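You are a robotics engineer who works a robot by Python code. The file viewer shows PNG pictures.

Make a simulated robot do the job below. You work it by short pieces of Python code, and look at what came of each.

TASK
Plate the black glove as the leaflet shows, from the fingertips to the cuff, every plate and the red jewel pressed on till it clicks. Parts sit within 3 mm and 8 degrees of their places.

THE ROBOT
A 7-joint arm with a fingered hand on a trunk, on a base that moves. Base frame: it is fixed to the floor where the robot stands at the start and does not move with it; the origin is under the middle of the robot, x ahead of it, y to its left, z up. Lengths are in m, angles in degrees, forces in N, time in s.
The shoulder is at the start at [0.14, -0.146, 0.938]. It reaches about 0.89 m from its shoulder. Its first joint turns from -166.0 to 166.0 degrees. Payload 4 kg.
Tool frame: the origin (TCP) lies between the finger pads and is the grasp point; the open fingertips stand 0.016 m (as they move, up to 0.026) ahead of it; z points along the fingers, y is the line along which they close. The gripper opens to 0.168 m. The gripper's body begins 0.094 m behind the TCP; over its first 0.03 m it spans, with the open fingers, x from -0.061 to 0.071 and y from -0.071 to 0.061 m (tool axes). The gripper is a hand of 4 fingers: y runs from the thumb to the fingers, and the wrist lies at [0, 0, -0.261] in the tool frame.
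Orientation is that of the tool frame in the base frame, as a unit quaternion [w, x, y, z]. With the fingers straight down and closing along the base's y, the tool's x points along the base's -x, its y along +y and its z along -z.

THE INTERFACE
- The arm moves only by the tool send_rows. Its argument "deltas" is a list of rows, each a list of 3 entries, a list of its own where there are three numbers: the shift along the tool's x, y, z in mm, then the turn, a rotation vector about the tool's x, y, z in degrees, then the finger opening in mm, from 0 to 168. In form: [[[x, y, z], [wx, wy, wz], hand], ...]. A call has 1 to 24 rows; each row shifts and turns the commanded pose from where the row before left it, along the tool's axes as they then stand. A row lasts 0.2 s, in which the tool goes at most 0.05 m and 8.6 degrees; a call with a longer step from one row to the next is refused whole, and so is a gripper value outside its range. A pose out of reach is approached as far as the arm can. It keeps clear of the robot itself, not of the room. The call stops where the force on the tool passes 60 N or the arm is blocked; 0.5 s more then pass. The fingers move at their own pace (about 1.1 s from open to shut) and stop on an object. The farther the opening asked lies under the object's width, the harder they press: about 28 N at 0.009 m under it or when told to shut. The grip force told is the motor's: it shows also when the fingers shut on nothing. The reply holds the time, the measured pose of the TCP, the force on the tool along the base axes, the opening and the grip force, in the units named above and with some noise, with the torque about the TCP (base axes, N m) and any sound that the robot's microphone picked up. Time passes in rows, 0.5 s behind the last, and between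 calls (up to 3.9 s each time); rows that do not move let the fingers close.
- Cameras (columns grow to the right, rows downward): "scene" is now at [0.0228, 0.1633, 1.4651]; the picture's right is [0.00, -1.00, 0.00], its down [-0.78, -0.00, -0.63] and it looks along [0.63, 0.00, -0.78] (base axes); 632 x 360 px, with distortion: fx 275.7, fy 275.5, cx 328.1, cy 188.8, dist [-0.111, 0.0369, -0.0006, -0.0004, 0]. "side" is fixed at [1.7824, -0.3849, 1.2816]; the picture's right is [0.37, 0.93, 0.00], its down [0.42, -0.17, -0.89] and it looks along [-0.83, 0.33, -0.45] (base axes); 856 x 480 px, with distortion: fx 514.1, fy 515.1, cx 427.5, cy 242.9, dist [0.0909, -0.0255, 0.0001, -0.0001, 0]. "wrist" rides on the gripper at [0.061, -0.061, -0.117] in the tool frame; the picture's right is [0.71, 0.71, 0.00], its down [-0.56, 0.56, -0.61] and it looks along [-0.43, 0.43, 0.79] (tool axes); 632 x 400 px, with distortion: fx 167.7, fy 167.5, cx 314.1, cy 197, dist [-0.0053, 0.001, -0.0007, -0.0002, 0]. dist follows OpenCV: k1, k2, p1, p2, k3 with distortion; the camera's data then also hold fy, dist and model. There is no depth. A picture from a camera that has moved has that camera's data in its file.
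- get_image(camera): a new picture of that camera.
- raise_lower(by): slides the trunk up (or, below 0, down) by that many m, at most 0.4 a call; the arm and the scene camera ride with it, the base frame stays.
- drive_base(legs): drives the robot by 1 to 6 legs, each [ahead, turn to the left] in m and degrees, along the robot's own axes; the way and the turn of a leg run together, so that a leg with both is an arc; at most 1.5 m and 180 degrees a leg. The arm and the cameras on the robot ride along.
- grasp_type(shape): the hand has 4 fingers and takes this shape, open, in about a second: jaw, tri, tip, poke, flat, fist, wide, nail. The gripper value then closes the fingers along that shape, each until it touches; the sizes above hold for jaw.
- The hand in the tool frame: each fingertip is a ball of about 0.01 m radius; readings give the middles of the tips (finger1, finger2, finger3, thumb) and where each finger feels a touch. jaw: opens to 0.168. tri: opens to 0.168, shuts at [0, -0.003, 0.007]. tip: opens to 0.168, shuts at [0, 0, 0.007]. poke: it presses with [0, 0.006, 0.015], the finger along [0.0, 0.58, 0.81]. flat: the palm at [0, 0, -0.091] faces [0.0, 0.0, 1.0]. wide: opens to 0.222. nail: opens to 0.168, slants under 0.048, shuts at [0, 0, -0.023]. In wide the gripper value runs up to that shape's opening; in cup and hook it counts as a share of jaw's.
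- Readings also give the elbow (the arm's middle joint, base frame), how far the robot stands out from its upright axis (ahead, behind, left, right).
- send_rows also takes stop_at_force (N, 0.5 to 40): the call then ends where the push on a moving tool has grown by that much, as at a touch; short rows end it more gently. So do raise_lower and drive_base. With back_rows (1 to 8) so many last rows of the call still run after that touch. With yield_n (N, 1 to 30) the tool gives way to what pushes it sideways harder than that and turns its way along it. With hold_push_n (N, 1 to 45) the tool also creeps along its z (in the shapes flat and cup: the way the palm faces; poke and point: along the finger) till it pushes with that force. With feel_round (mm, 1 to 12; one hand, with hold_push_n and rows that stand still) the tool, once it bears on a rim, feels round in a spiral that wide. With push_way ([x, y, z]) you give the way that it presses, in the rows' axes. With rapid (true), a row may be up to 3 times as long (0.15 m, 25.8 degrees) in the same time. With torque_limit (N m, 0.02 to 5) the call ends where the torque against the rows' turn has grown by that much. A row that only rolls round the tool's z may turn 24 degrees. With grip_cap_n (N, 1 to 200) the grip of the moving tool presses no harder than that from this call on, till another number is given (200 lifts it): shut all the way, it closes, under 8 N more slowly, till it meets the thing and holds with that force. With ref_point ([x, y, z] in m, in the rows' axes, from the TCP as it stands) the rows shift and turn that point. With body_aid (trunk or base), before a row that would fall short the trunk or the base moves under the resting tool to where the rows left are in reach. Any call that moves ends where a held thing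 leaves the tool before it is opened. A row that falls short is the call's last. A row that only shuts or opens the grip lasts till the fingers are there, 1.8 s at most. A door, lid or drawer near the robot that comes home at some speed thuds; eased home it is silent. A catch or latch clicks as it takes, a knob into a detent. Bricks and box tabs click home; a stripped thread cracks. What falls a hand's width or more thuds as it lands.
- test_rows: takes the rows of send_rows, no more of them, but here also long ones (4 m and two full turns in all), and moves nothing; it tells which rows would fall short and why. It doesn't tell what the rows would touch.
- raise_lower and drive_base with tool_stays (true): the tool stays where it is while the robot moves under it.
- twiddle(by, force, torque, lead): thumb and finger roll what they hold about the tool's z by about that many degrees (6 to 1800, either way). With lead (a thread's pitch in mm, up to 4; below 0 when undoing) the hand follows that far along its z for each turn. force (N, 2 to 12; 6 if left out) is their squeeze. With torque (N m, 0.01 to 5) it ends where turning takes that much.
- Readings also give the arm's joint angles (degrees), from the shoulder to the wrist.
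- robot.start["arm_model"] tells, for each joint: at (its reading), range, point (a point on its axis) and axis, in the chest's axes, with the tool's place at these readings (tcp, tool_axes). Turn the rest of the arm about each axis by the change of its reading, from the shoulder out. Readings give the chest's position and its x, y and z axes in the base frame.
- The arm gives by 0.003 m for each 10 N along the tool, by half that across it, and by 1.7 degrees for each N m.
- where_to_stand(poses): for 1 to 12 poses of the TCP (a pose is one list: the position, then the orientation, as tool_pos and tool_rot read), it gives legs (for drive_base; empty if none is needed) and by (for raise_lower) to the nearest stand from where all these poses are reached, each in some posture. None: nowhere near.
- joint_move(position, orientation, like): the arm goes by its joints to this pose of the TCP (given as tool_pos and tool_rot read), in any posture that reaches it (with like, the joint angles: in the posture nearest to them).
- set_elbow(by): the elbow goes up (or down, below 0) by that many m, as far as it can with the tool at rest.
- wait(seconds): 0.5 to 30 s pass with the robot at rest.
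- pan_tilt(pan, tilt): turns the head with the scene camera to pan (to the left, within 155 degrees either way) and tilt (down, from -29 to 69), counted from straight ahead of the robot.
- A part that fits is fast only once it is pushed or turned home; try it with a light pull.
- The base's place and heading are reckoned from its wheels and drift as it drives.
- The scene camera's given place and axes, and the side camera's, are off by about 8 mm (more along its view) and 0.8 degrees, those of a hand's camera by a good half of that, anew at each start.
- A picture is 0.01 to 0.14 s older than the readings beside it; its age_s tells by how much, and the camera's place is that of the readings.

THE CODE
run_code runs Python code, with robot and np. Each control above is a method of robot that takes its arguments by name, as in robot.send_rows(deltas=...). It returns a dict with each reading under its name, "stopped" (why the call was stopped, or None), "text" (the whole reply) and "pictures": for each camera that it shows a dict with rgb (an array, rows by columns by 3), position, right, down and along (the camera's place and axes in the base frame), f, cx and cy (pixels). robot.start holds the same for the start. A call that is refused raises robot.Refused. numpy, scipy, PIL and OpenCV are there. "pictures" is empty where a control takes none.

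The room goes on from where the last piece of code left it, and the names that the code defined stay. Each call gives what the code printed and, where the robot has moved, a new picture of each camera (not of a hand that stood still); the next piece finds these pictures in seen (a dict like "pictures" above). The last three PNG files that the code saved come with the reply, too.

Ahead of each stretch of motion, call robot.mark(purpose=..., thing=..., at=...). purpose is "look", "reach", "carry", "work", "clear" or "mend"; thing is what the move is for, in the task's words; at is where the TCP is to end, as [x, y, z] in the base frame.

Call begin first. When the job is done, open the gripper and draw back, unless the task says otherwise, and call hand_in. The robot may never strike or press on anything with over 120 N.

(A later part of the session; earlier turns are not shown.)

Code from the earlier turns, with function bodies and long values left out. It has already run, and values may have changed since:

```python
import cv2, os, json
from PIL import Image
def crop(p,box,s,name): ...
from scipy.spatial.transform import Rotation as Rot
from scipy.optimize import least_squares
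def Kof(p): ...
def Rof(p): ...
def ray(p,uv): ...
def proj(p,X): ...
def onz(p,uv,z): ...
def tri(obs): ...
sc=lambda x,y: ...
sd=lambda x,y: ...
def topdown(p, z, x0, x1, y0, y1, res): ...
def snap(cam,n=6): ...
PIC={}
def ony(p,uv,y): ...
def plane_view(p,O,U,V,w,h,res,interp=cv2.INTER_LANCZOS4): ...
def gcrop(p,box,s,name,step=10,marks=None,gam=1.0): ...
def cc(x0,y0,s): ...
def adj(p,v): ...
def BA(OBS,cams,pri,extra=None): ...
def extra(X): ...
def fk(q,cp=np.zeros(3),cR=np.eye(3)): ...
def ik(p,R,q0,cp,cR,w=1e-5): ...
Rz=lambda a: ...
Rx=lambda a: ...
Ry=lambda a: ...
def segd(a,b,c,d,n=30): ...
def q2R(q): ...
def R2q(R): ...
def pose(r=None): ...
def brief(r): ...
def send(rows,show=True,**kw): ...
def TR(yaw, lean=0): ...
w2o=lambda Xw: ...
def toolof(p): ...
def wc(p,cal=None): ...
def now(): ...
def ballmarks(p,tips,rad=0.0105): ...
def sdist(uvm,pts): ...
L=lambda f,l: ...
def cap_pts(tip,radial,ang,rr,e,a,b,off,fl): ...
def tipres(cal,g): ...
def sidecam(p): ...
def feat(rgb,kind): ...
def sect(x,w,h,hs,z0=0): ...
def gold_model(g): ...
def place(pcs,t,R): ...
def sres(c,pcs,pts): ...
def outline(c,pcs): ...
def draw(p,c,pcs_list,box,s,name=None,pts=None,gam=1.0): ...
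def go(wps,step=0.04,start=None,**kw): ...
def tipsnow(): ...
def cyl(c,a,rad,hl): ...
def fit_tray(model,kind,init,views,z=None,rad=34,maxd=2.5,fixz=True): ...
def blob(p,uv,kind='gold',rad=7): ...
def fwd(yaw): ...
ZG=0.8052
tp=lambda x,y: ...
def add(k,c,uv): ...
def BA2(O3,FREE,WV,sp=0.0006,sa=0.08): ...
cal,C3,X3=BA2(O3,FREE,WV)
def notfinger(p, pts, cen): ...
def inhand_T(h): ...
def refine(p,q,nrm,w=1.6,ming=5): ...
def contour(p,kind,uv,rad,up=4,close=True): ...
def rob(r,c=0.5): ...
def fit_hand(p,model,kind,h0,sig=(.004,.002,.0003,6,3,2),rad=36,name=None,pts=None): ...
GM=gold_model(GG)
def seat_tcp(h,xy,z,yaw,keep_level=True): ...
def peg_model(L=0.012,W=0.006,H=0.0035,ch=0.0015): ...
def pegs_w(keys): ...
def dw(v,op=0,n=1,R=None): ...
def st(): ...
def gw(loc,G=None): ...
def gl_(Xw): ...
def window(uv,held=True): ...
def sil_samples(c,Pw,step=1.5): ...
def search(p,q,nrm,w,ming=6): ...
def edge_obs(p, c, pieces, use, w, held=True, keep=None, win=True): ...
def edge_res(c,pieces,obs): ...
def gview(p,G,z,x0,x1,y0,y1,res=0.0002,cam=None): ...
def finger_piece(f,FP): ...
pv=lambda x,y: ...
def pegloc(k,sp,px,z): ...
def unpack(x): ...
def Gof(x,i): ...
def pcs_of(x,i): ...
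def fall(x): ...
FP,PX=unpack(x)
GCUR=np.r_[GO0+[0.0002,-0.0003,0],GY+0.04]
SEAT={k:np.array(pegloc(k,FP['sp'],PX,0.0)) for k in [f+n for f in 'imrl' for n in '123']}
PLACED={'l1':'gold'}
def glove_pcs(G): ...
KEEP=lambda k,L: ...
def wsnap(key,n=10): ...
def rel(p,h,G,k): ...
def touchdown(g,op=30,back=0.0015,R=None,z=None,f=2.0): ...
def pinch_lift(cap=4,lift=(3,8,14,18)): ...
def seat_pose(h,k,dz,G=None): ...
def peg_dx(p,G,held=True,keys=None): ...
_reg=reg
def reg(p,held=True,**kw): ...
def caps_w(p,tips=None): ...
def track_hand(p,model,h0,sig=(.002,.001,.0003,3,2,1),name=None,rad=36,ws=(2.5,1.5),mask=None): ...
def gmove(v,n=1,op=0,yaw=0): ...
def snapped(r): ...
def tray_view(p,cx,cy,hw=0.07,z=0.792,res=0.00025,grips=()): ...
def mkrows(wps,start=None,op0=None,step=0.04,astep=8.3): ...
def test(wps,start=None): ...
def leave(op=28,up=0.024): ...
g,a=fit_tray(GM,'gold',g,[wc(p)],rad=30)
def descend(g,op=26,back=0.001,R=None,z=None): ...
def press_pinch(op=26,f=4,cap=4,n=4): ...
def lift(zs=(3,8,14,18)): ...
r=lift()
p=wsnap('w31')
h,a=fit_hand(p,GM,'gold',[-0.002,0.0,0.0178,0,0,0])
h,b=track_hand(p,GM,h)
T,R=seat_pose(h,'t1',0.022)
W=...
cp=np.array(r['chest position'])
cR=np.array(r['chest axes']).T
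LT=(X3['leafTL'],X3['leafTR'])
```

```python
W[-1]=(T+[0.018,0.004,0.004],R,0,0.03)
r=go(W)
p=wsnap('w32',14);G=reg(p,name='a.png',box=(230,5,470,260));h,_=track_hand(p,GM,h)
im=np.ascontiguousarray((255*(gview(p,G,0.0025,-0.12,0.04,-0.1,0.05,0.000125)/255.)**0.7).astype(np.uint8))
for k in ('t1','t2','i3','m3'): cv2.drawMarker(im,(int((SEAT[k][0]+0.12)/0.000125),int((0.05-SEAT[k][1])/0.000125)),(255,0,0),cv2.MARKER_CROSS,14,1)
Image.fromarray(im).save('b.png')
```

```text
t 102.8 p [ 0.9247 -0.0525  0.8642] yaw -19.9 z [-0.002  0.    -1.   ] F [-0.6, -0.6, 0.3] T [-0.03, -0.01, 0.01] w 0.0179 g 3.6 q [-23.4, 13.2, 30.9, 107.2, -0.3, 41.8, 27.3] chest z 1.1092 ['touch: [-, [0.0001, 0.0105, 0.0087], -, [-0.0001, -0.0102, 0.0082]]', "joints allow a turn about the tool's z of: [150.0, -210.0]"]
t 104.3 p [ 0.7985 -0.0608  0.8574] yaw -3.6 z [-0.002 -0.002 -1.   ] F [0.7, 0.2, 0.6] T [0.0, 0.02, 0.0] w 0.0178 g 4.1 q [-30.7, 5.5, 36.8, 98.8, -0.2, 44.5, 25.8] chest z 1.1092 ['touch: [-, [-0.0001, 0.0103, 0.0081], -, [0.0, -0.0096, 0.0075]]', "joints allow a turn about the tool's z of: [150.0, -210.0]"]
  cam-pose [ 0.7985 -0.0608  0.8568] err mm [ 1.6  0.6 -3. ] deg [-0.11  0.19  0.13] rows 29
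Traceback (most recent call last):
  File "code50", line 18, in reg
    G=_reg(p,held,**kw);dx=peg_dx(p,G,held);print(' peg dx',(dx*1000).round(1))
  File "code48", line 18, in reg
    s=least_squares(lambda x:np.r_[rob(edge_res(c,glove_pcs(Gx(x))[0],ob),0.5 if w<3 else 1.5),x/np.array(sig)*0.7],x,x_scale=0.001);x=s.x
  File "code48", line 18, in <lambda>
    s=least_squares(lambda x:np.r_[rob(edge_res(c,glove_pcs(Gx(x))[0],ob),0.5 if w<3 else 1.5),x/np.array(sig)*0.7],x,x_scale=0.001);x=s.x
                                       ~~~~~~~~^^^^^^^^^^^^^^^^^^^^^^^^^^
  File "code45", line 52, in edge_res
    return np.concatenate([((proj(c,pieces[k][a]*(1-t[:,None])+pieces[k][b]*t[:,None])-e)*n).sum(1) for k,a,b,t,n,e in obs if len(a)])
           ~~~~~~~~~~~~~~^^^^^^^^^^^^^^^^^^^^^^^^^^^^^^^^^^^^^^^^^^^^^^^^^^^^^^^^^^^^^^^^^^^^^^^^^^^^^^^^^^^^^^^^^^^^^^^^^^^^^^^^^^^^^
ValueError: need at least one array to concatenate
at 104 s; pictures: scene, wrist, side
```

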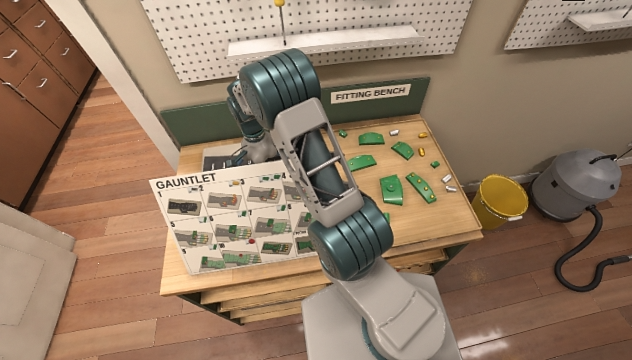

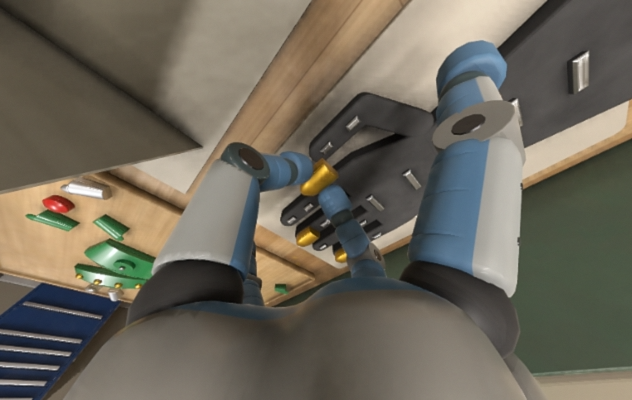

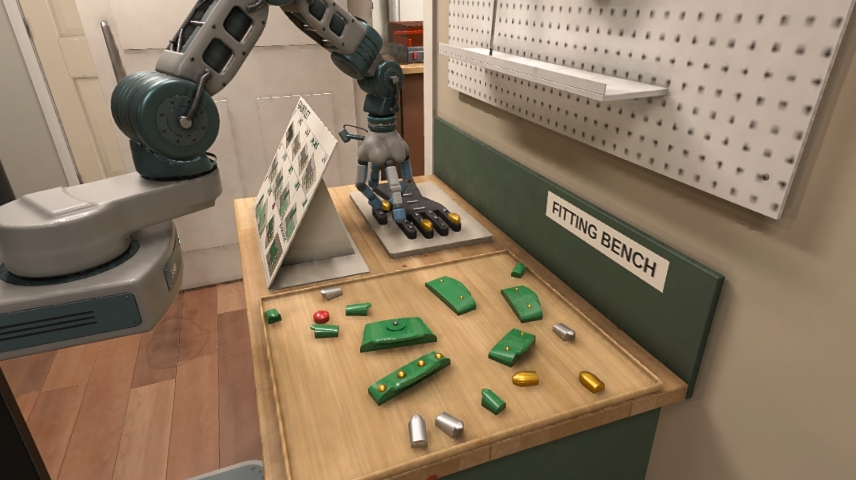

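```python
G=GCUR.copy();h,_=track_hand(p,GM,h)
im=np.ascontiguousarray((255*(gview(p,G,0.003,-0.12,0.04,-0.1,0.05,0.000125)/255.)**0.7).astype(np.uint8))
for k in ('t1','t2','i3','m3','i2'): cv2.drawMarker(im,(int((SEAT[k][0]+0.12)/0.000125),int((0.05-SEAT[k][1])/0.000125)),(255,0,0),cv2.MARKER_CROSS,14,1)
Image.fromarray(im).save('b.png')
```

```text
in hand mm [-0.9  0.9 17.7] deg [ 0.8 -0.1  0.1] res 0.26 52
at 104 s; pictures: b.png
```

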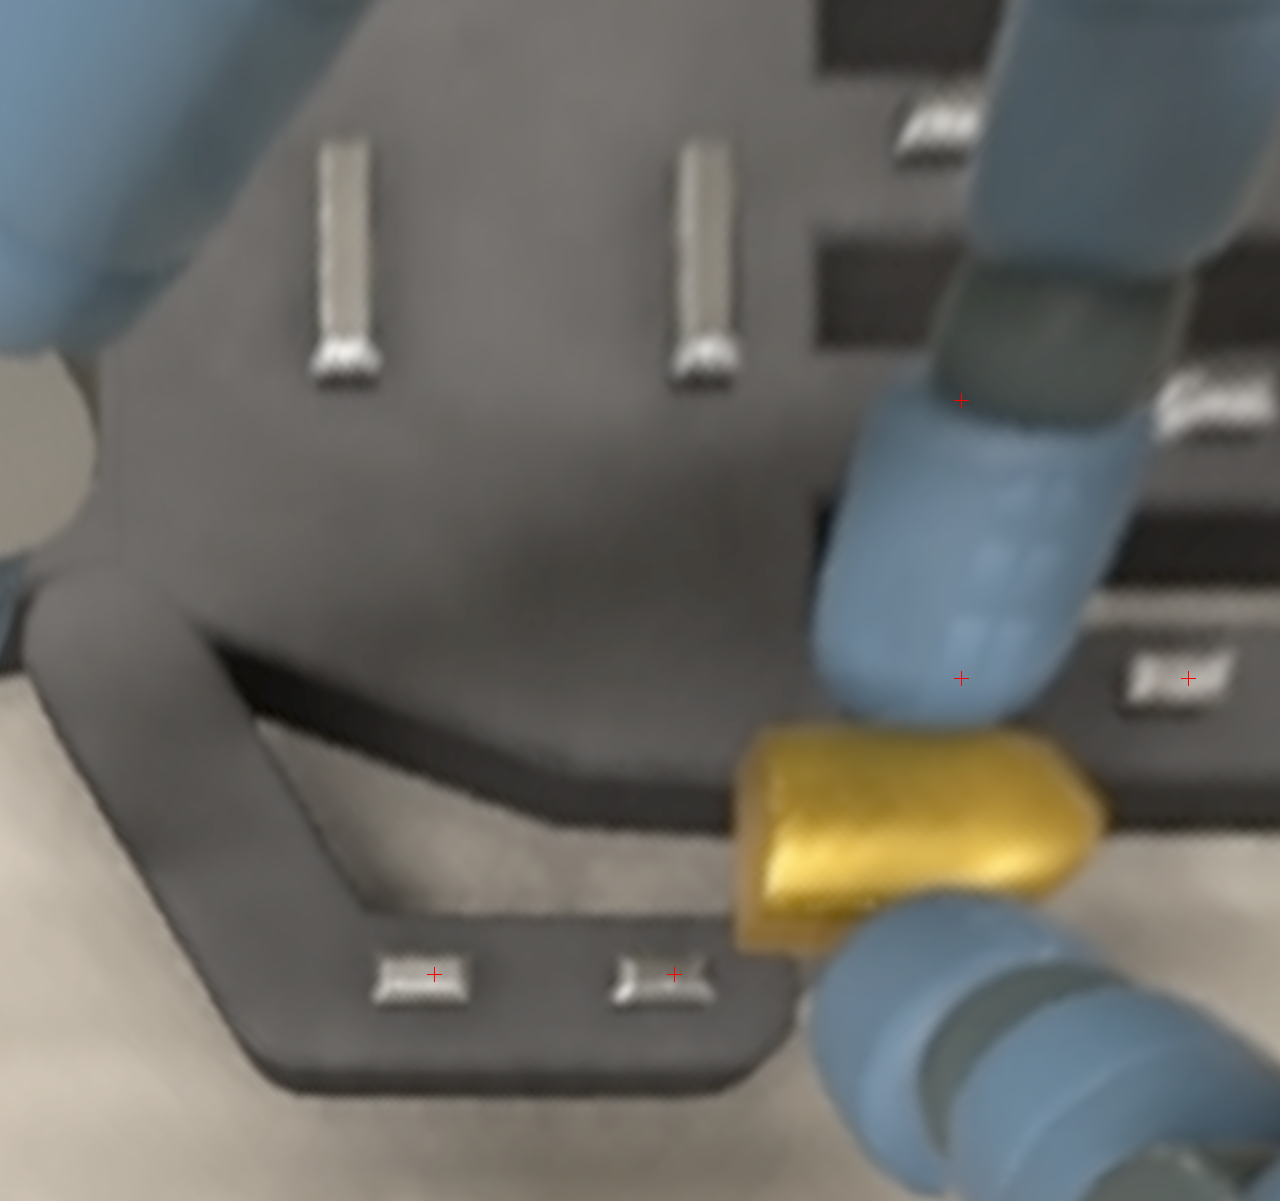

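```python
SEAT['t1']=np.array([-0.036,-0.0722,0]);SEAT['t2']=np.array([-0.0661,-0.0722,0])
tq=finger_piece('i',FP).copy();tq[:,0]=np.where(tq[:,0]<-0.013,-0.085,tq[:,0]+SEAT['t1'][0]-SEAT['i1'][0]);tq[:,1]+=SEAT['t1'][1]+FP['sp']
EXTRA=[tq]
KEEP=lambda k,L:L[:,0]>0.0 if k<4 else (L[:,0]>-0.072 if k==4 else np.ones(len(L),bool))
_pd=peg_dx
def peg_dx(p,G,held=True,keys=None):
    c=wc(p);out=[];P_,n=glove_pcs(G)
    for k in (keys or SEAT):
        if k in PLACED or k[0] in 'bj': continue
        loc=SEAT[k]-[0.0002,0,0];cor=gw([loc+[a,b,0.003] for a in(-.009,.009) for b in(-.004,.004)],G)
        if ((cor-c['position'])@np.array(c['along'])).min()<0.03: continue
        uv=proj(c,cor)
        if not window(uv,held).all() or any((sdist(proj(c,q),uv)<0.5).any() for q in P_[n:]): continue
        im=gview(p,G,0.0025,loc[0]-0.01,loc[0]+0.01,loc[1]-0.004,loc[1]+0.004,0.0001,c).astype(float).mean(2)
        pr=im.max(0);bg=np.r_[pr[:15],pr[-15:]].mean();pk=np.percentile(pr,85)
        if pk-bg<25: continue
        i=np.where(pr>bg+0.35*(pk-bg))[0]
        if 95<i[-1]-i[0]<135: out.append(((i[0]+i[-1])/2-100)*0.0001)
    return np.array(out)
def window(uv,held=True):
    x,y=uv.T
    ok=((y<138)&(x>20)&(x<430))|((x>340)&(x<425)&(y<182))|((x>362)&(x<412)&(y<215))|((y<30)&(x<450))|((x>275)&(x<430)&(y<148))|((x>316)&(x<430)&(y<154))
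    if not held: ok|=(x>312)&(x<345)&(y<184)
    return ok&(y>4)&(x>4)
def reg(p,held=True,**kw):
    G=_reg(p,held,**kw);dx=peg_dx(p,G,held);print(' peg dx',(dx*1000).round(1))
    if len(dx)>=1: G=G.copy();G[:3]+=Rz(G[3])[:,0]*np.median(dx)
    return G
G=reg(p,name='a.png',box=(230,35,470,260));e,ang=rel(p,h,G,'t1')
st();e*=1000
r=send(gmove([-e[0],-e[1],-(e[2]-14)],2)+gmove([0,0,-6],2))
p=wsnap('w33');G=reg(p,name='b.png',box=(230,35,470,260));h,_=track_hand(p,GM,h);e,ang=rel(p,h,G,'t1')
```

```text
reg d [-0.55  0.02 -0.1  -0.04] sd [0.72 0.28 0.75 0.18] n 66 res 0.06
 peg dx [-0.7]
plate from seat t1 [20.69  5.83 23.21] yaw,pitch,roll [-0.   0.1 -0.1]
t 105.6 p [ 0.7773 -0.0684  0.8432] yaw -3.7 z [-0.    -0.002 -1.   ] F [0.3, 0.3, 0.0] T [0.03, -0.01, 0.01] w 0.0178 g 3.9 q [-32.4, 4.8, 39.3, 97.7, -0.2, 43.1, 28.4] chest z 1.1092 ['touch: [-, [0.0004, 0.0094, 0.008], -, [-0.0004, -0.0097, 0.0086]]', "joints allow a turn about the tool's z of: [150.0, -210.0]"]
reg d [ 0.01  0.11  0.03 -0.01] sd [2.   0.39 0.84 0.2 ] n 27 res 0.04
 peg dx []
in hand mm [-1.   0.6 17.6] deg [-0.1 -0.5  0.1] res 0.27 47
plate from seat t1 [-1.59 -0.89  9.14] yaw,pitch,roll [-1.1 -0.4 -0.2]
at 106 s; pictures: scene, wrist, side, a.png, b.png
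```

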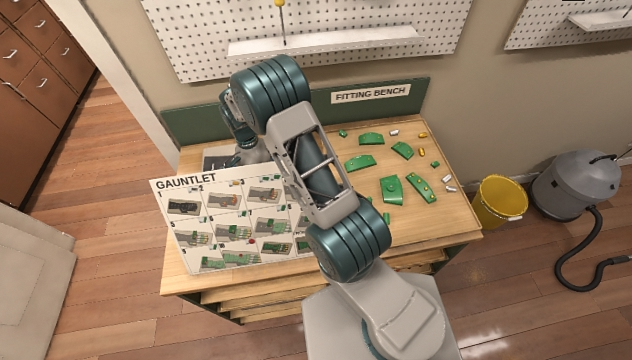

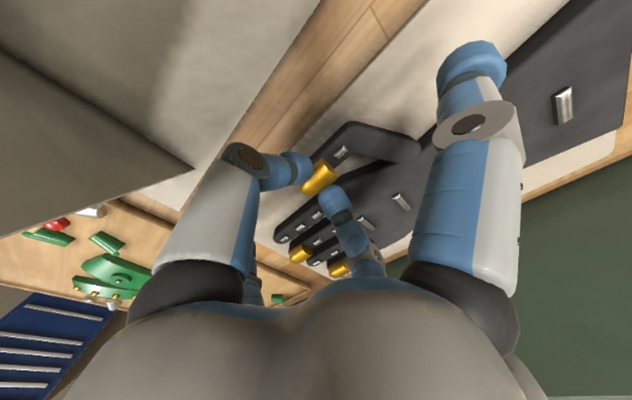

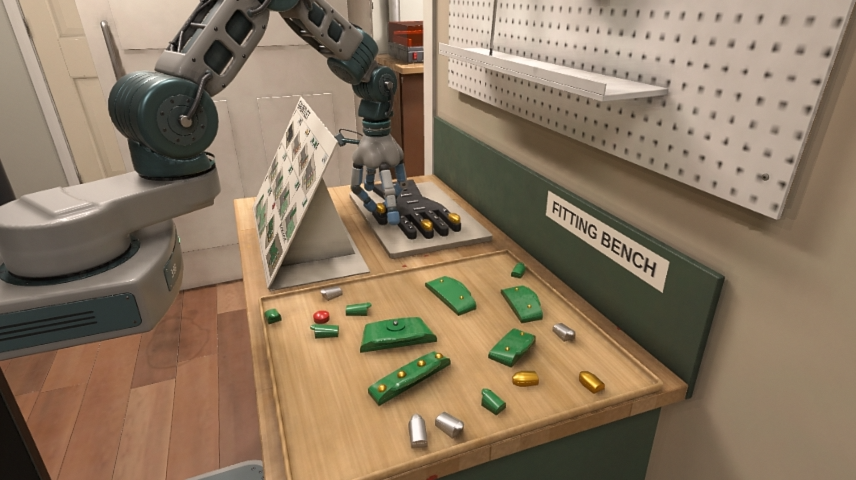

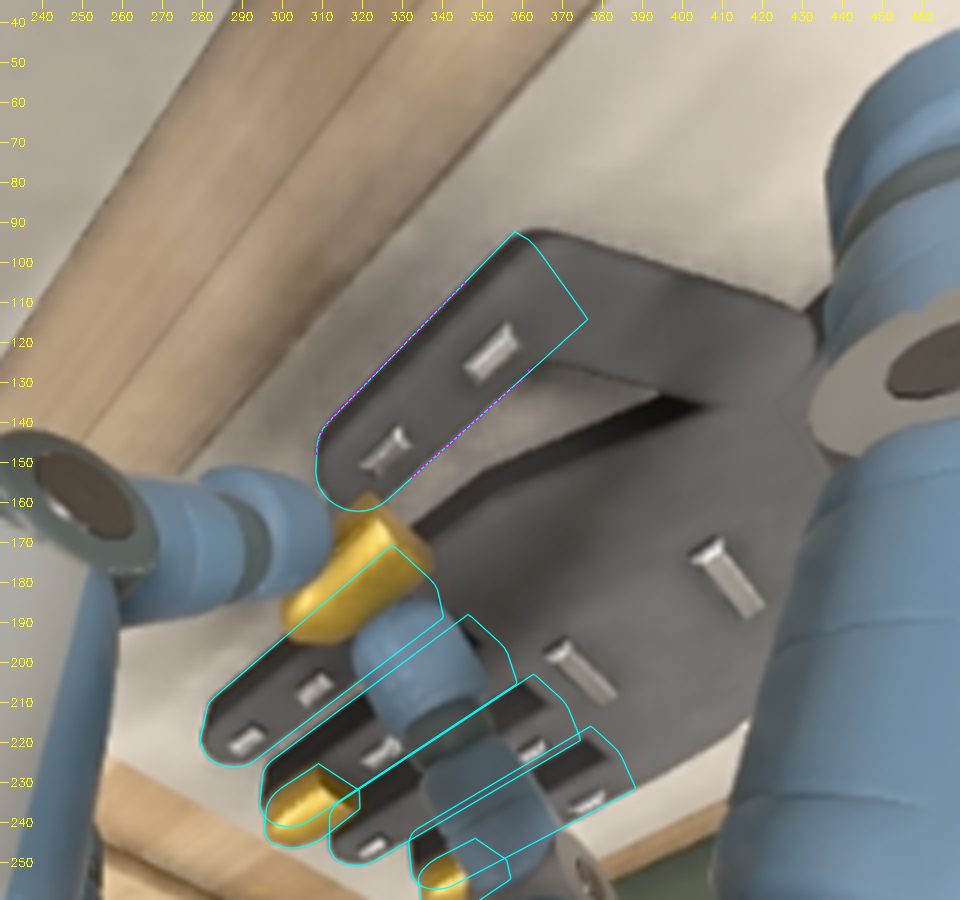

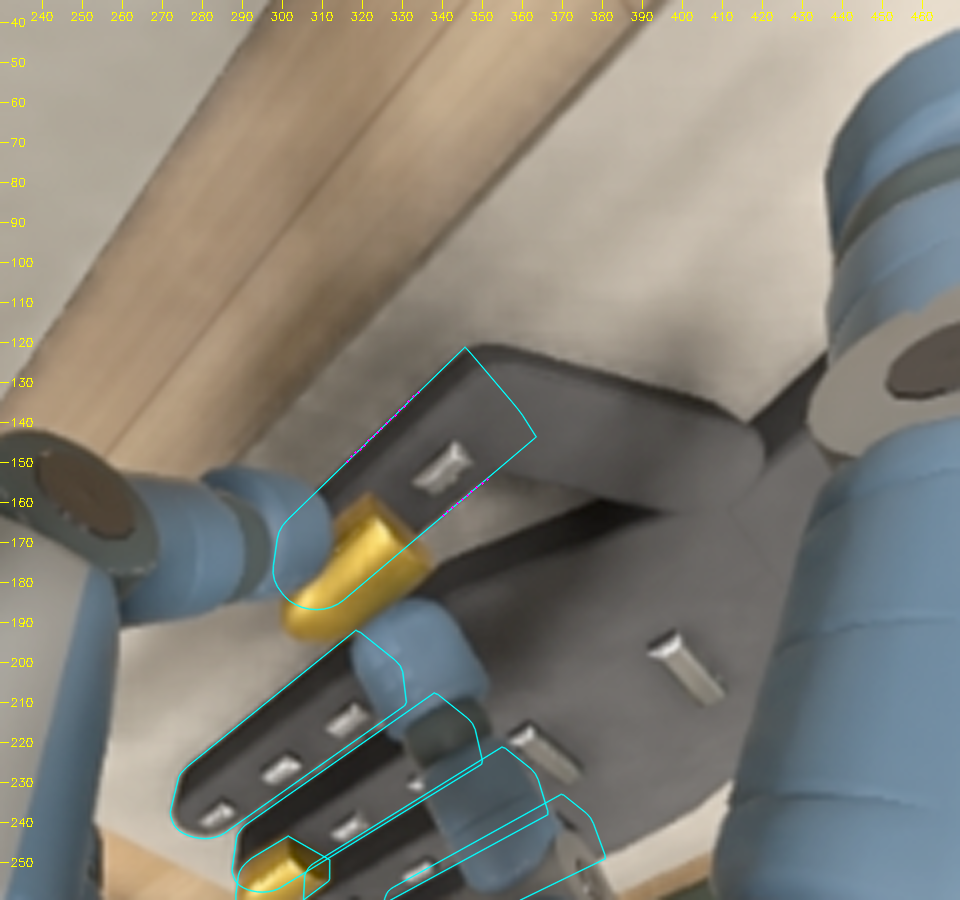

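```python
def _mask(polys):
    m=np.ones((400,632),np.uint8)
    for q in polys: cv2.fillPoly(m,[np.array(q,np.int32)],0)
    m[:5]=0;m[:,:5]=0;m[:,-5:]=0;return m
PALM=[(60,400),(120,312),(250,292),(340,272),(410,262),(520,290),(600,400)]
F1=[(433,95),(438,55),(470,36),(505,40),(535,100),(540,200),(530,330),(398,300),(405,245),(416,190),(427,150),(428,130)]
F1o=[(455,120),(480,70),(490,20),(530,0),(600,0),(590,100),(540,330),(398,300),(405,245),(420,190)]
THC=[(217,158),(222,143),(236,138),(256,143),(270,150),(292,147),(307,152),(316,165),(316,180),(300,191),(263,195),(261,250),(262,300),(120,320),(148,262),(200,165)]
THO=[(192,150),(200,133),(225,130),(255,140),(285,139),(304,147),(312,163),(306,182),(255,193),(255,250),(262,300),(120,320),(143,265),(185,165)]
F2C=[(313,195),(320,184),(335,180),(346,187),(357,208),(368,222),(388,250),(392,285),(342,285),(335,245),(326,225),(318,210)]
F2O=[(317,200),(324,188),(340,184),(352,191),(362,212),(374,228),(394,255),(396,285),(346,285),(338,245),(330,228),(321,214)]
PART=[(293,185),(300,165),(321,153),(341,171),(341,182),(320,199),(300,200)]
MK={True:_mask([PALM,F1,F1o,THC,F2C,PART]),False:_mask([PALM,F1,F1o,THC,THO,F2C,F2O])}
def window(uv,held=True):
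    u=np.round(uv).astype(int);ok=(u[:,0]>=0)&(u[:,0]<632)&(u[:,1]>=0)&(u[:,1]<400)
    u=np.clip(u,0,[631,399]);return ok&(MK[held][u[:,1],u[:,0]]>0)
Image.fromarray(np.vstack([(PIC['w33']['rgb']*(0.5+0.5*MK[True][...,None])).astype(np.uint8),(PIC['w21']['rgb']*(0.5+0.5*MK[False][...,None])).astype(np.uint8)])).save('c.png')
G=reg(p);e,ang=rel(p,h,G,'t1')
def press_on(e,yaw=0,f=4):
    st();e=np.array(e)*1000
    r=send(gmove([-e[0],-e[1],-(e[2]-5)],2,yaw=yaw)+gmove([0,0,-9],9),stop_at_force=f);print('SNAP' if snapped(r) else 'NO SNAP');return r
robot.mark(purpose='work',thing='press the gold plate onto the thumb',at=seat_pose(h,'t1',0)[0].tolist())
r=press_on(e,-ang[0]*0.5)
p=wsnap('w34',6);G=reg(p);h2,_=track_hand(p,GM,h,name='a.png');e,ang=rel(p,h2,G,'t1')
```

```text
reg d [-1.03  0.21 -0.09  0.01] sd [0.63 0.24 0.49 0.11] n 129 res 0.06
 peg dx [1.  0.9 1.3 1.6 0.1]
plate from seat t1 [-1.53 -0.92  9.26] yaw,pitch,roll [-1.1 -0.4 -0.2]
t 108.2 p [ 0.7776 -0.0668  0.8338] yaw -3.2 z [-0.002 -0.002 -1.   ] F [-1.0, -0.2, 0.6] T [-0.02, 0.02, 0.0] w 0.0173 g 3.8 q [-32.1, 4.7, 40.4, 97.7, -0.2, 41.9, 27.7] chest z 1.1092 ['touch: [-, [-0.0002, 0.0105, 0.0088], -, [0.0, -0.0095, 0.0089]]', "joints allow a turn about the tool's z of: [150.0, -210.0]", 'heard: snap', "stopped in row 11: the force on the tool changed by as much as was asked; the commanded pose now lies on the row's line, as far along as the tool got"]
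SNAP
reg d [-0.81 -0.32 -0.21  0.01] sd [0.62 0.24 0.45 0.11] n 134 res 0.07
 peg dx [1.3 0.8 1.2 2.6 0.2]
in hand mm [ 0.   0.5 17.6] deg [0.5 0.5 0.1] res 0.19 43
plate from seat t1 [-1.09 -0.46  0.54] yaw,pitch,roll [-0.   0.5 -0.1]
at 108 s; pictures: scene, wrist, side, c.png, a.png
```

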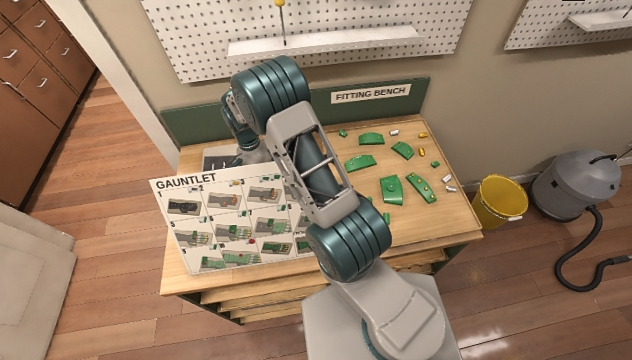

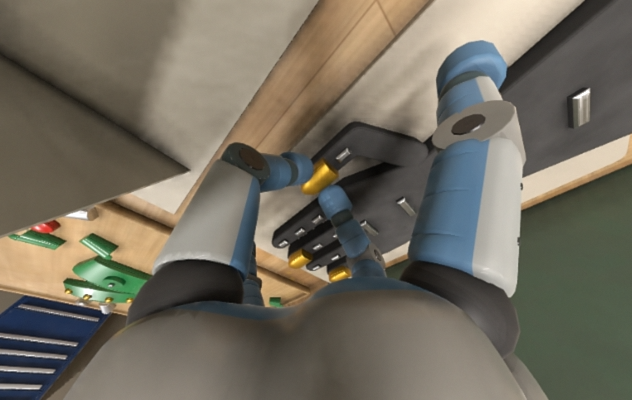

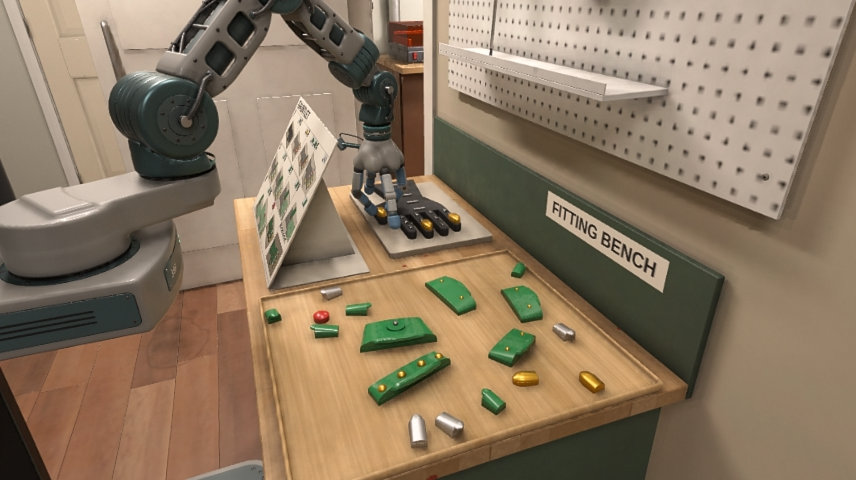

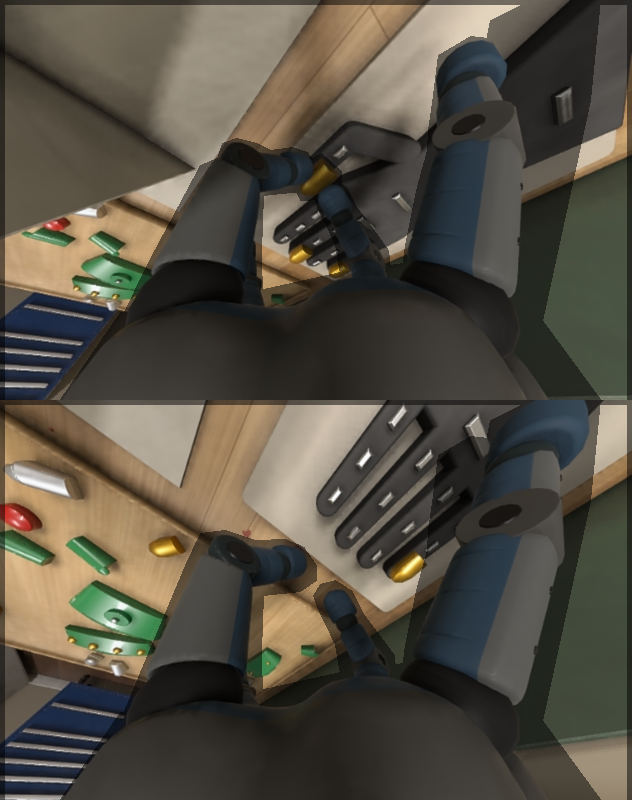

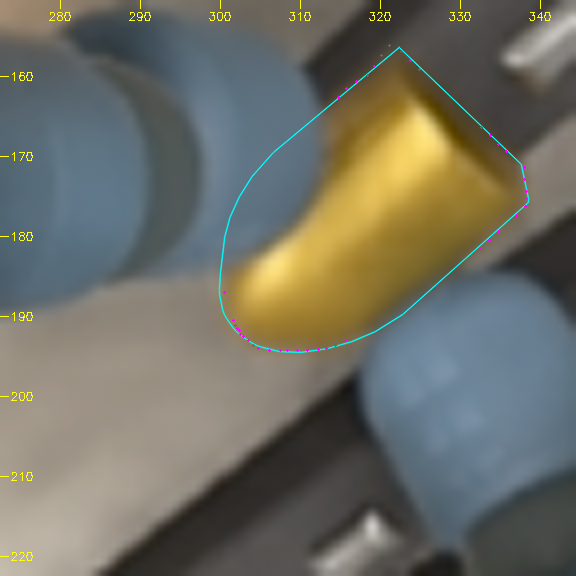

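```python
PLACED['t1']='gold'
_pd2=peg_dx
def peg_dx(p,G,held=True,keys=None):
    c=wc(p);cl=(c['position']-G[:3])@Rz(G[3])
    ks=[k for k in SEAT if abs(SEAT[k][0]-cl[0])<0.5*cl[2]]
    return _pd2(p,G,held,ks) if ks else np.array([])
robot.mark(purpose='clear',thing='the gold plate on the thumb',at=(st()+[0,0,0.026]).tolist())
r=go(leave(26,0.028))
g=np.array([1.355,-0.0526,-104.3])
robot.mark(purpose='reach',thing='the fourth gold fingertip plate',at=[g[0],g[1],0.805])
r=go([([0.95,-0.05,0.868],TR(-15),26),([1.33,-0.055,0.86],TR(-100),26),([g[0],g[1],0.838],TR(g[2]),26,0.02)])
p=wsnap('w35');g,a=fit_tray(GM,'gold',g,[wc(p)],rad=30)
b=tray_view(wc(p),g[0],g[1],hw=0.06,z=0.79,res=0.0002,grips=[(g[0],g[1],g[2],26)])
Image.fromarray(a).save('a.png');Image.fromarray(b).save('b.png')
```

```text
t 109.9 p [ 0.7767 -0.0665  0.863 ] yaw -3.2 z [-0.002 -0.002 -1.   ] F [-0.8, 0.1, -0.2] T [-0.01, 0.02, -0.01] w 0.0255 g 0.1 q [-32.2, 4.6, 36.7, 97.4, -0.2, 45.9, 27.9] chest z 1.1092 ["joints allow a turn about the tool's z of: [150.0, -210.0]"]
  cam-pose [ 0.778  -0.0652  0.8618] err mm [-1.1  0.9 -0.2] deg [0.01 0.12 0.15] rows 4
t 114.0 p [ 1.3574 -0.0536  0.8424] yaw -104.7 z [-0.003 -0.002 -1.   ] F [-0.4, 1.2, -0.1] T [-0.02, -0.03, 0.01] w 0.0255 g 0.0 q [8.2, 27.1, 50.5, 76.8, -0.1, 52.9, 66.4] chest z 1.1092 ["joints allow a turn about the tool's z of: [110.0, -250.0]"]
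  cam-pose [ 1.3577 -0.0533  0.8417] err mm [ 2.7 -0.7  3.7] deg [ 0.    0.09 -0.26] rows 18
fit [   1.3549   -0.0534 -103.3749] med res 0.1
at 114 s; pictures: scene, wrist, side, a.png, b.png
```

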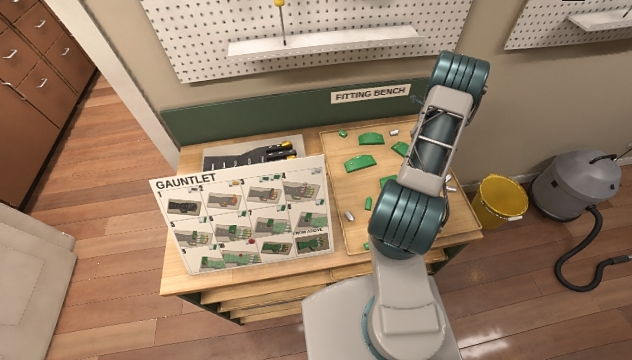

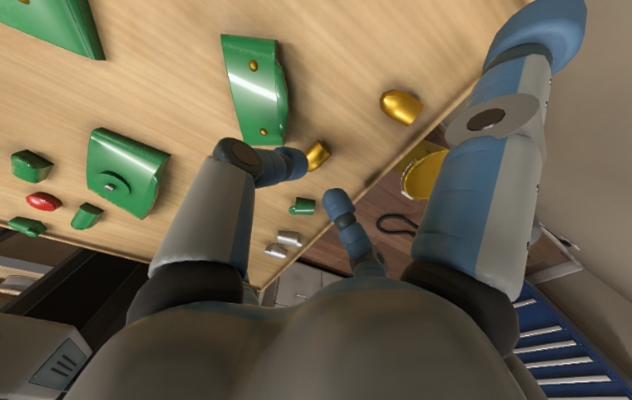

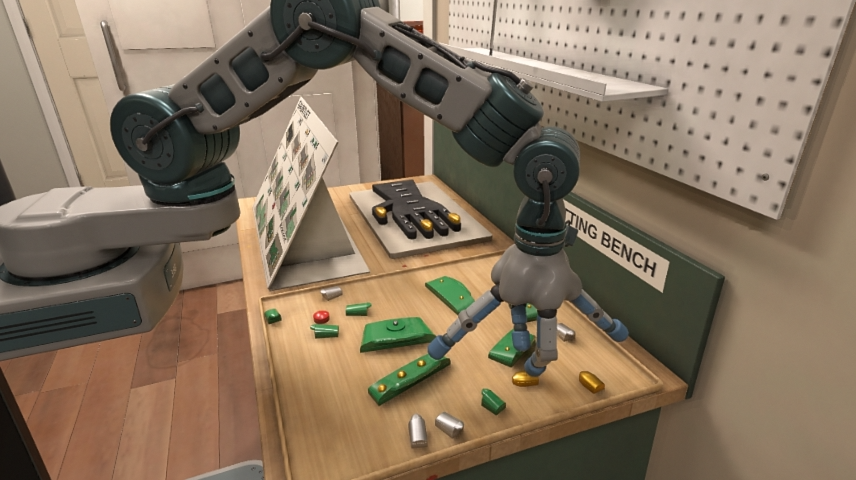

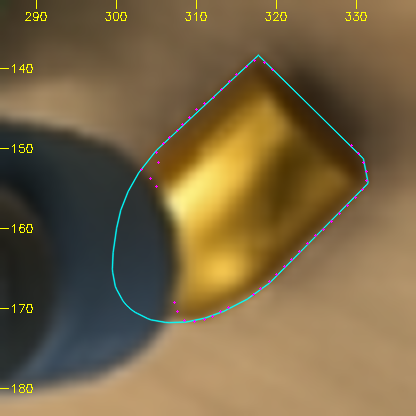

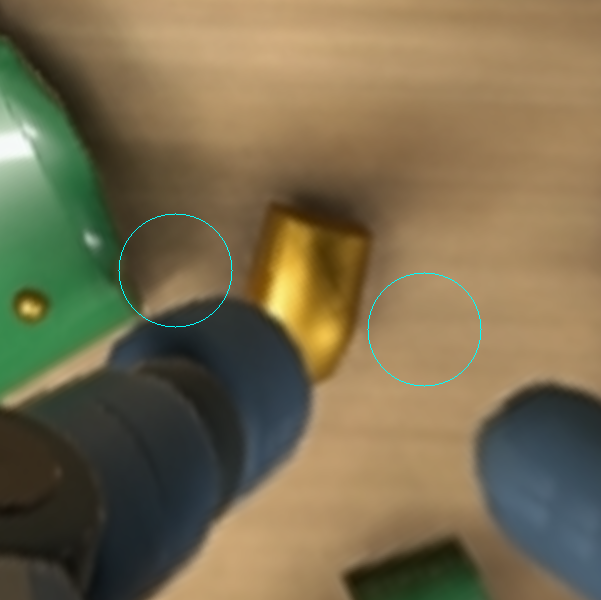

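```python
ZG=0.8048
g2=g.copy();g2[:2]+=0.001*fwd(g[2]+90)[:2]
r=descend(g2,22.5,back=0.0005);r=press_pinch(22.5)
robot.mark(purpose='carry',thing='the fourth gold fingertip plate to the index finger',at=gw(SEAT['i1']+[0,0,0.0185]).tolist())
r=lift()
p=wsnap('w36')
def hz(r): return (r['fingertips'][1][2]+r['fingertips'][3][2])/2*0.6+0.0066*0.4+0.0119
h,a=fit_hand(p,GM,'gold',[-0.001,0.0,hz(r),0,0,0]);h,b=track_hand(p,GM,h);Image.fromarray(np.hstack([a,b])).save('a.png')
```

```text
t 115.5 p [ 1.3543 -0.0511  0.8062] yaw -102.9 z [ 0.002 -0.003 -1.   ] F [-0.5, -0.6, 0.0] T [0.01, 0.01, -0.02] w 0.0226 g 0.1 q [8.2, 26.4, 54.9, 76.6, 0.3, 48.5, 65.2] chest z 1.1092 ["joints allow a turn about the tool's z of: [110.0, -250.0]"]
  cam-pose [ 1.3533 -0.0529  0.8055] err mm [-2.7  0.3 -1.3] deg [-0.13 -0.1   0.28] rows 6
t 117.4 p [ 1.3546 -0.0527  0.8044] yaw -103.1 z [ 0.004 -0.002 -1.   ] F [0.3, 0.3, 4.0] T [-0.01, -0.03, 0.0] w 0.0167 g 3.9 q [8.2, 26.5, 55.2, 76.7, 0.4, 48.0, 65.1] chest z 1.1092 ['mean force: [0.21, -0.26, 2.62]', 'touch: [-, [0.0004, 0.0121, 0.0108], -, [-0.0003, -0.0118, 0.0111]]', "joints allow a turn about the tool's z of: [110.0, -250.0]"]
  tips [[0.115, 0.0006, -0.0051], [0.0, 0.0184, 0.0059], [-0.1175, 0.0, -0.0073], [-0.0002, -0.0173, 0.0062]]
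t 118.7 p [ 1.3537 -0.0524  0.8443] yaw -102.9 z [ 0.004 -0.002 -1.   ] F [1.1, -0.2, -0.6] T [0.01, -0.01, -0.02] w 0.0159 g 3.7 q [8.0, 26.7, 49.6, 77.5, 0.3, 52.8, 65.1] chest z 1.1092 ['touch: [-, [0.0006, 0.0109, 0.0088], -, [-0.0002, -0.0092, 0.0081]]', "joints allow a turn about the tool's z of: [110.0, -250.0]"]
  tips [[0.1068, 0.0003, -0.0001], [0.0001, 0.0179, 0.0068], [-0.1135, 0.0007, -0.0047], [-0.0001, -0.0165, 0.0069]]
in hand mm [-1.3  1.2 18.7] deg [-1.3  2.5 -0.5] res 0.19 62
in hand mm [-1.3  1.3 18.7] deg [-0.7  2.4 -0.6] res 0.1 47
at 119 s; pictures: scene, wrist, side, a.png
```

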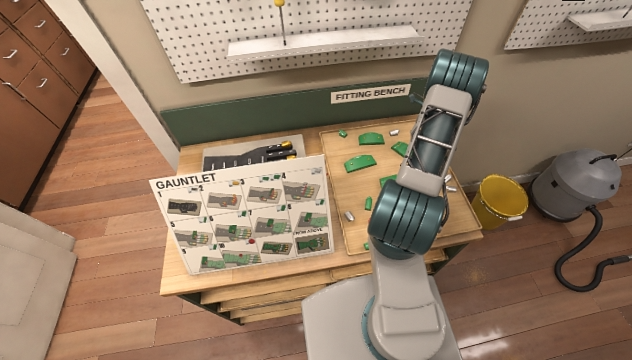

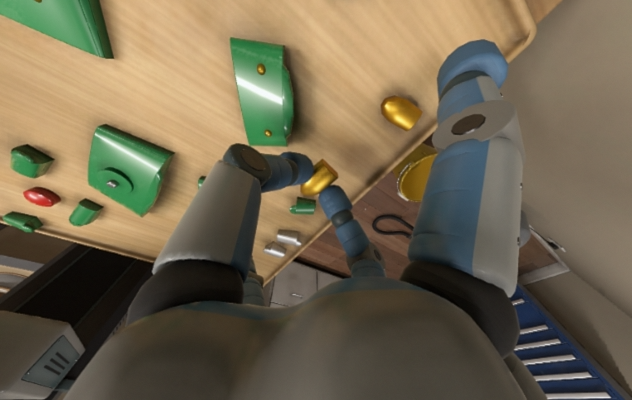

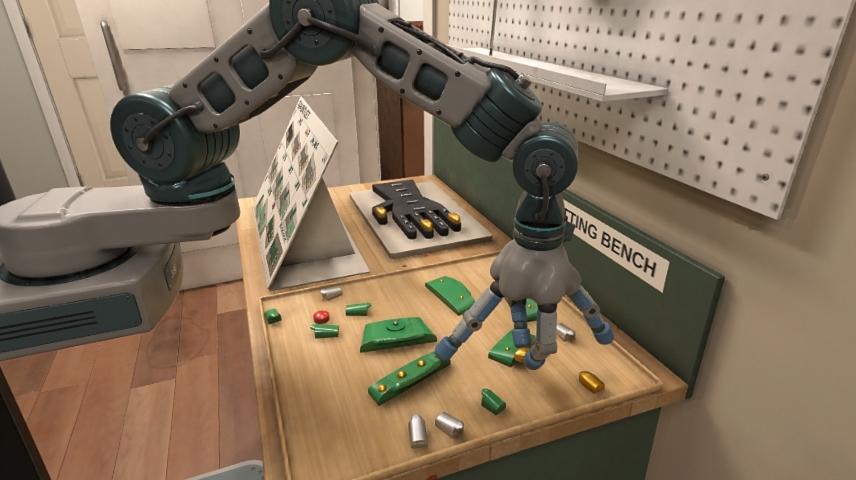

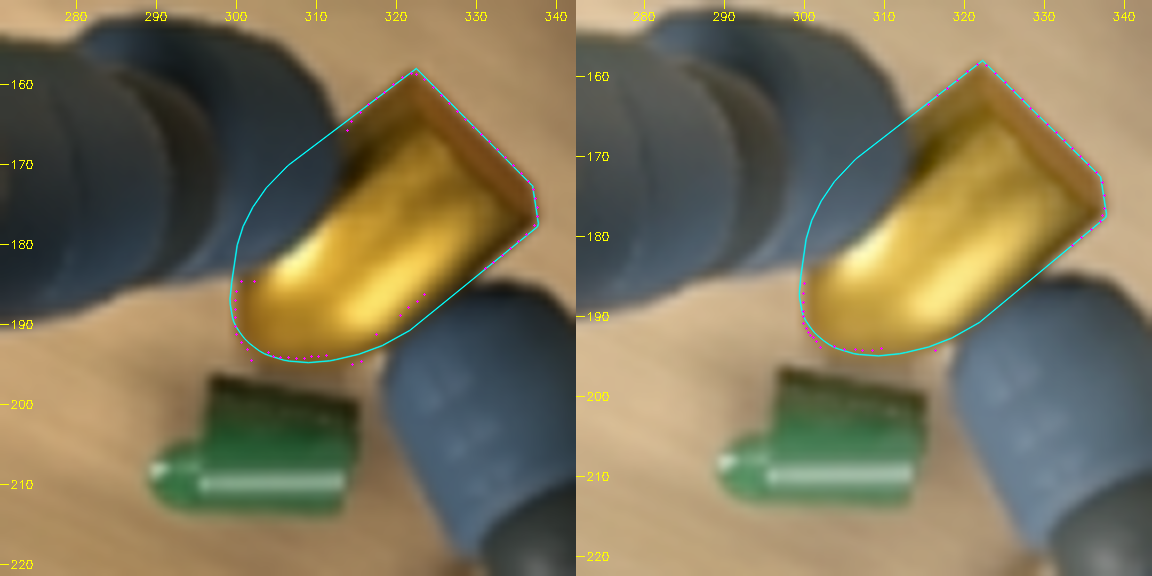

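```python
def carry(k,h,via,dz=0.014,model=None,key='wx',**kw):
    global G,p,e,ang
    T,R=seat_pose(h,k,dz)
    r=go(via+[(T+[0.010,-0.004,0.012],R,0,0.035),(T+[0,0,0.005],R,0,0.01),(T,R,0,0.005)])
    return look(k,h,model,key,**kw)
def look(k,h,model,key='wx',n=10,**kw):
    global G,p,e,ang
    p=wsnap(key,n);G=reg(p,name='a.png');h,_=track_hand(p,model,h,name='b.png',**kw);e,ang=rel(p,h,G,k);return h
h=carry('i1',h,[([1.30,-0.055,0.862],TR(-95),0)],model=GM,key='w37')
```

```text
t 122.5 p [ 0.8758 -0.0331  0.8487] yaw -2.2 z [-0.004 -0.004 -1.   ] F [-0.4, -0.2, -1.3] T [-0.01, -0.01, -0.02] w 0.0159 g 3.5 q [-21.0, 3.6, 37.8, 98.9, -0.4, 43.4, 16.8] chest z 1.1092 ['touch: [-, [-0.0005, 0.0095, 0.0091], -, [0.0, -0.0093, 0.0087]]', "joints allow a turn about the tool's z of: [160.0, -200.0]"]
  cam-pose [ 0.8757 -0.0341  0.849 ] err mm [ 0.8 -0.9  0.3] deg [-0.15  0.28 -0.1 ] rows 17
reg d [-1.01 -1.26  0.01 -0.02] sd [0.14 0.09 0.24 0.07] n 232 res 0.07
 peg dx [-0.6 -0.7 -0.8 -0.3 -0.5 -0.8 -0.5]
in hand mm [-1.2  1.4 18.6] deg [ 0.7  1.1 -0.6] res 0.25 44
plate from seat i1 [ 2.23  0.57 14.44] yaw,pitch,roll [ 1.3  1.3 -0.7]
at 123 s; pictures: scene, wrist, side, a.png, b.png
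```

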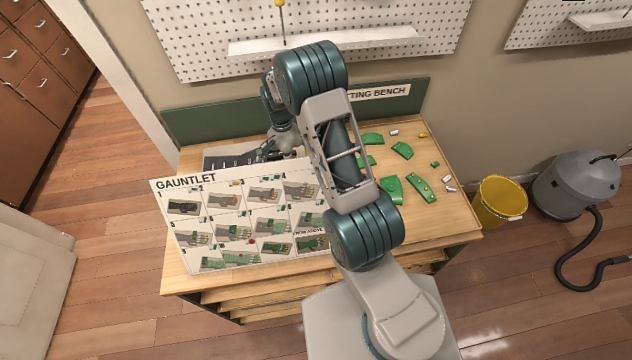

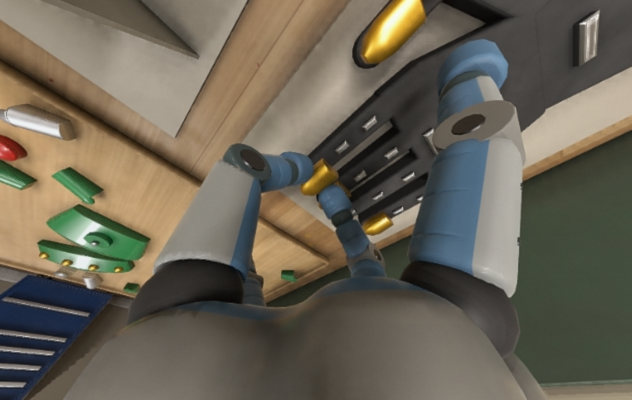

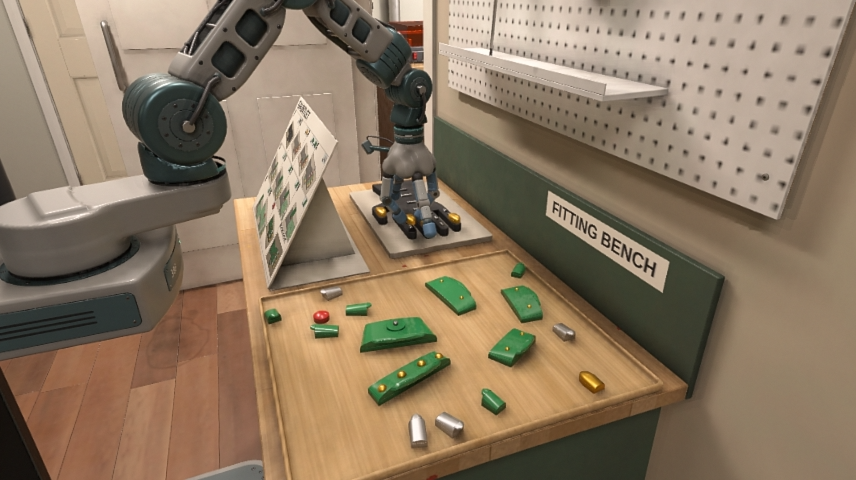

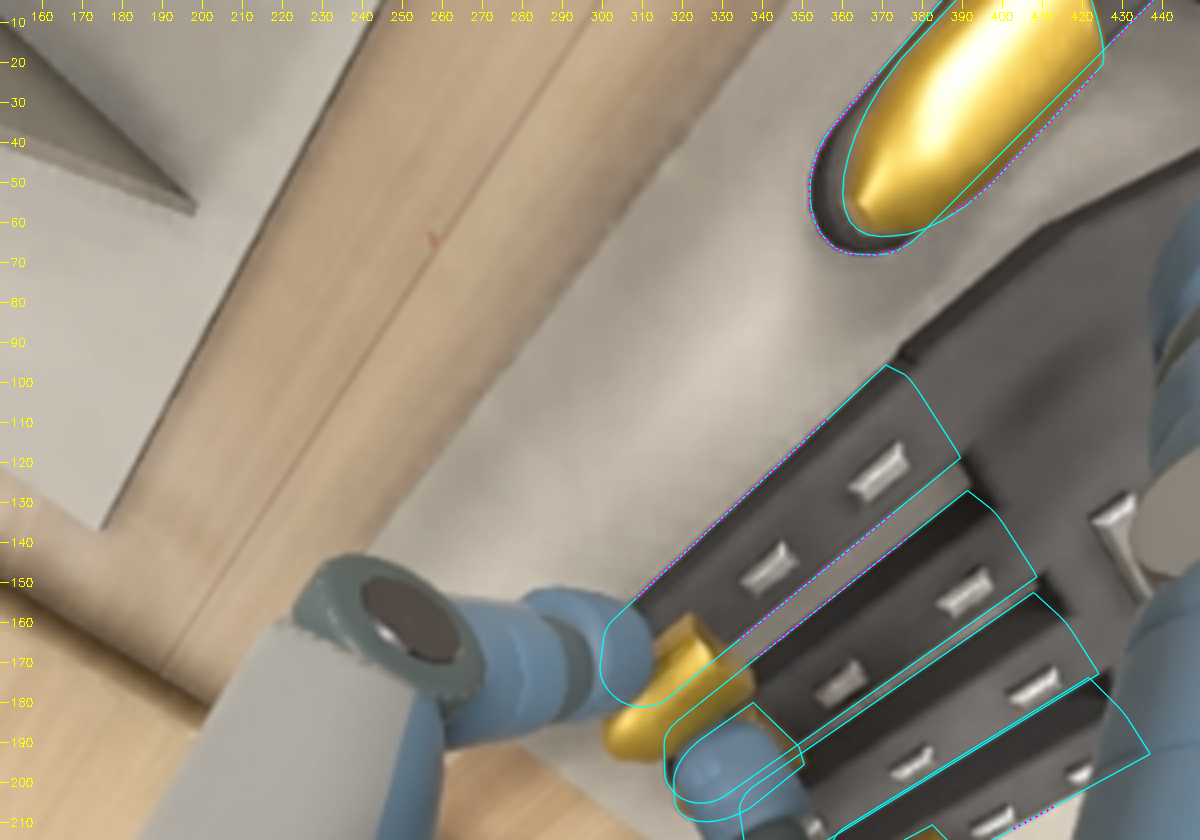

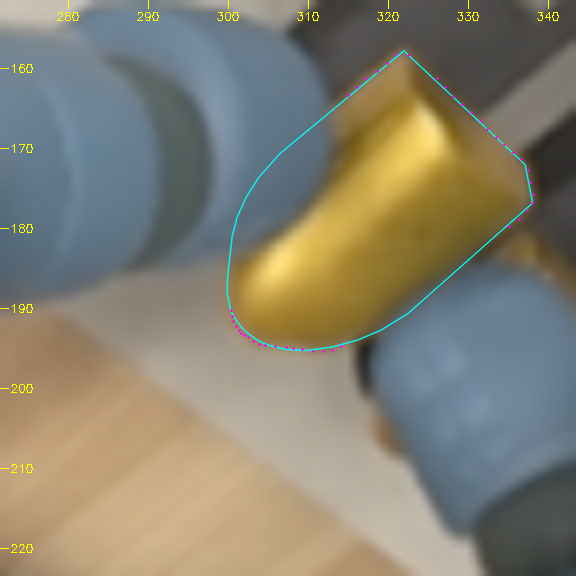

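```python
robot.mark(purpose='work',thing='set the gold plate on the index finger peg',at=seat_pose(h,'i1',0)[0].tolist())
st();E=e*1000
r=send(gmove([-E[0]+0.3,-E[1],-4],2,yaw=-0.6)+gmove([0,0,-11],11),stop_at_force=2.5);print(r['fingertips'])
h=look('i1',h,GM,'w38')
gcrop(snap('side',4),(385,185,455,245),12,'c.png',gam=0.7);
```

```text
t 125.7 p [ 0.8731 -0.033   0.8365] yaw -2.5 z [ 0.004 -0.004 -1.   ] F [-0.1, -0.2, 0.2] T [-0.05, 0.0, 0.02] w 0.0156 g 4.4 q [-21.4, 3.4, 39.8, 98.3, 0.2, 42.2, 17.5] chest z 1.1092 ['touch: [-, [0.0001, 0.0094, 0.0088], -, [-0.0005, -0.0097, 0.0097]]', "joints allow a turn about the tool's z of: [160.0, -200.0]", "stopped in row 13: the force on the tool changed by as much as was asked; the commanded pose now lies on the row's line, as far along as the tool got"]
[[0.1068, 0.0003, -0.0001], [0.0003, 0.0171, 0.0069], [-0.1135, 0.0007, -0.0047], [-0.0001, -0.0165, 0.0069]]
reg d [-0.72 -0.01 -0.96  0.02] sd [0.1  0.07 0.19 0.06] n 249 res 0.09
 peg dx [-0.2 -0.2 -0.6 -0.6 -0.2]
in hand mm [-1.6  1.  18.5] deg [ 0.8  1.1 -0.6] res 0.24 41
plate from seat i1 [0.14 0.09 2.13] yaw,pitch,roll [ 0.9  0.9 -0.9]
at 126 s; pictures: scene, wrist, side, a.png, b.png, c.png
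```

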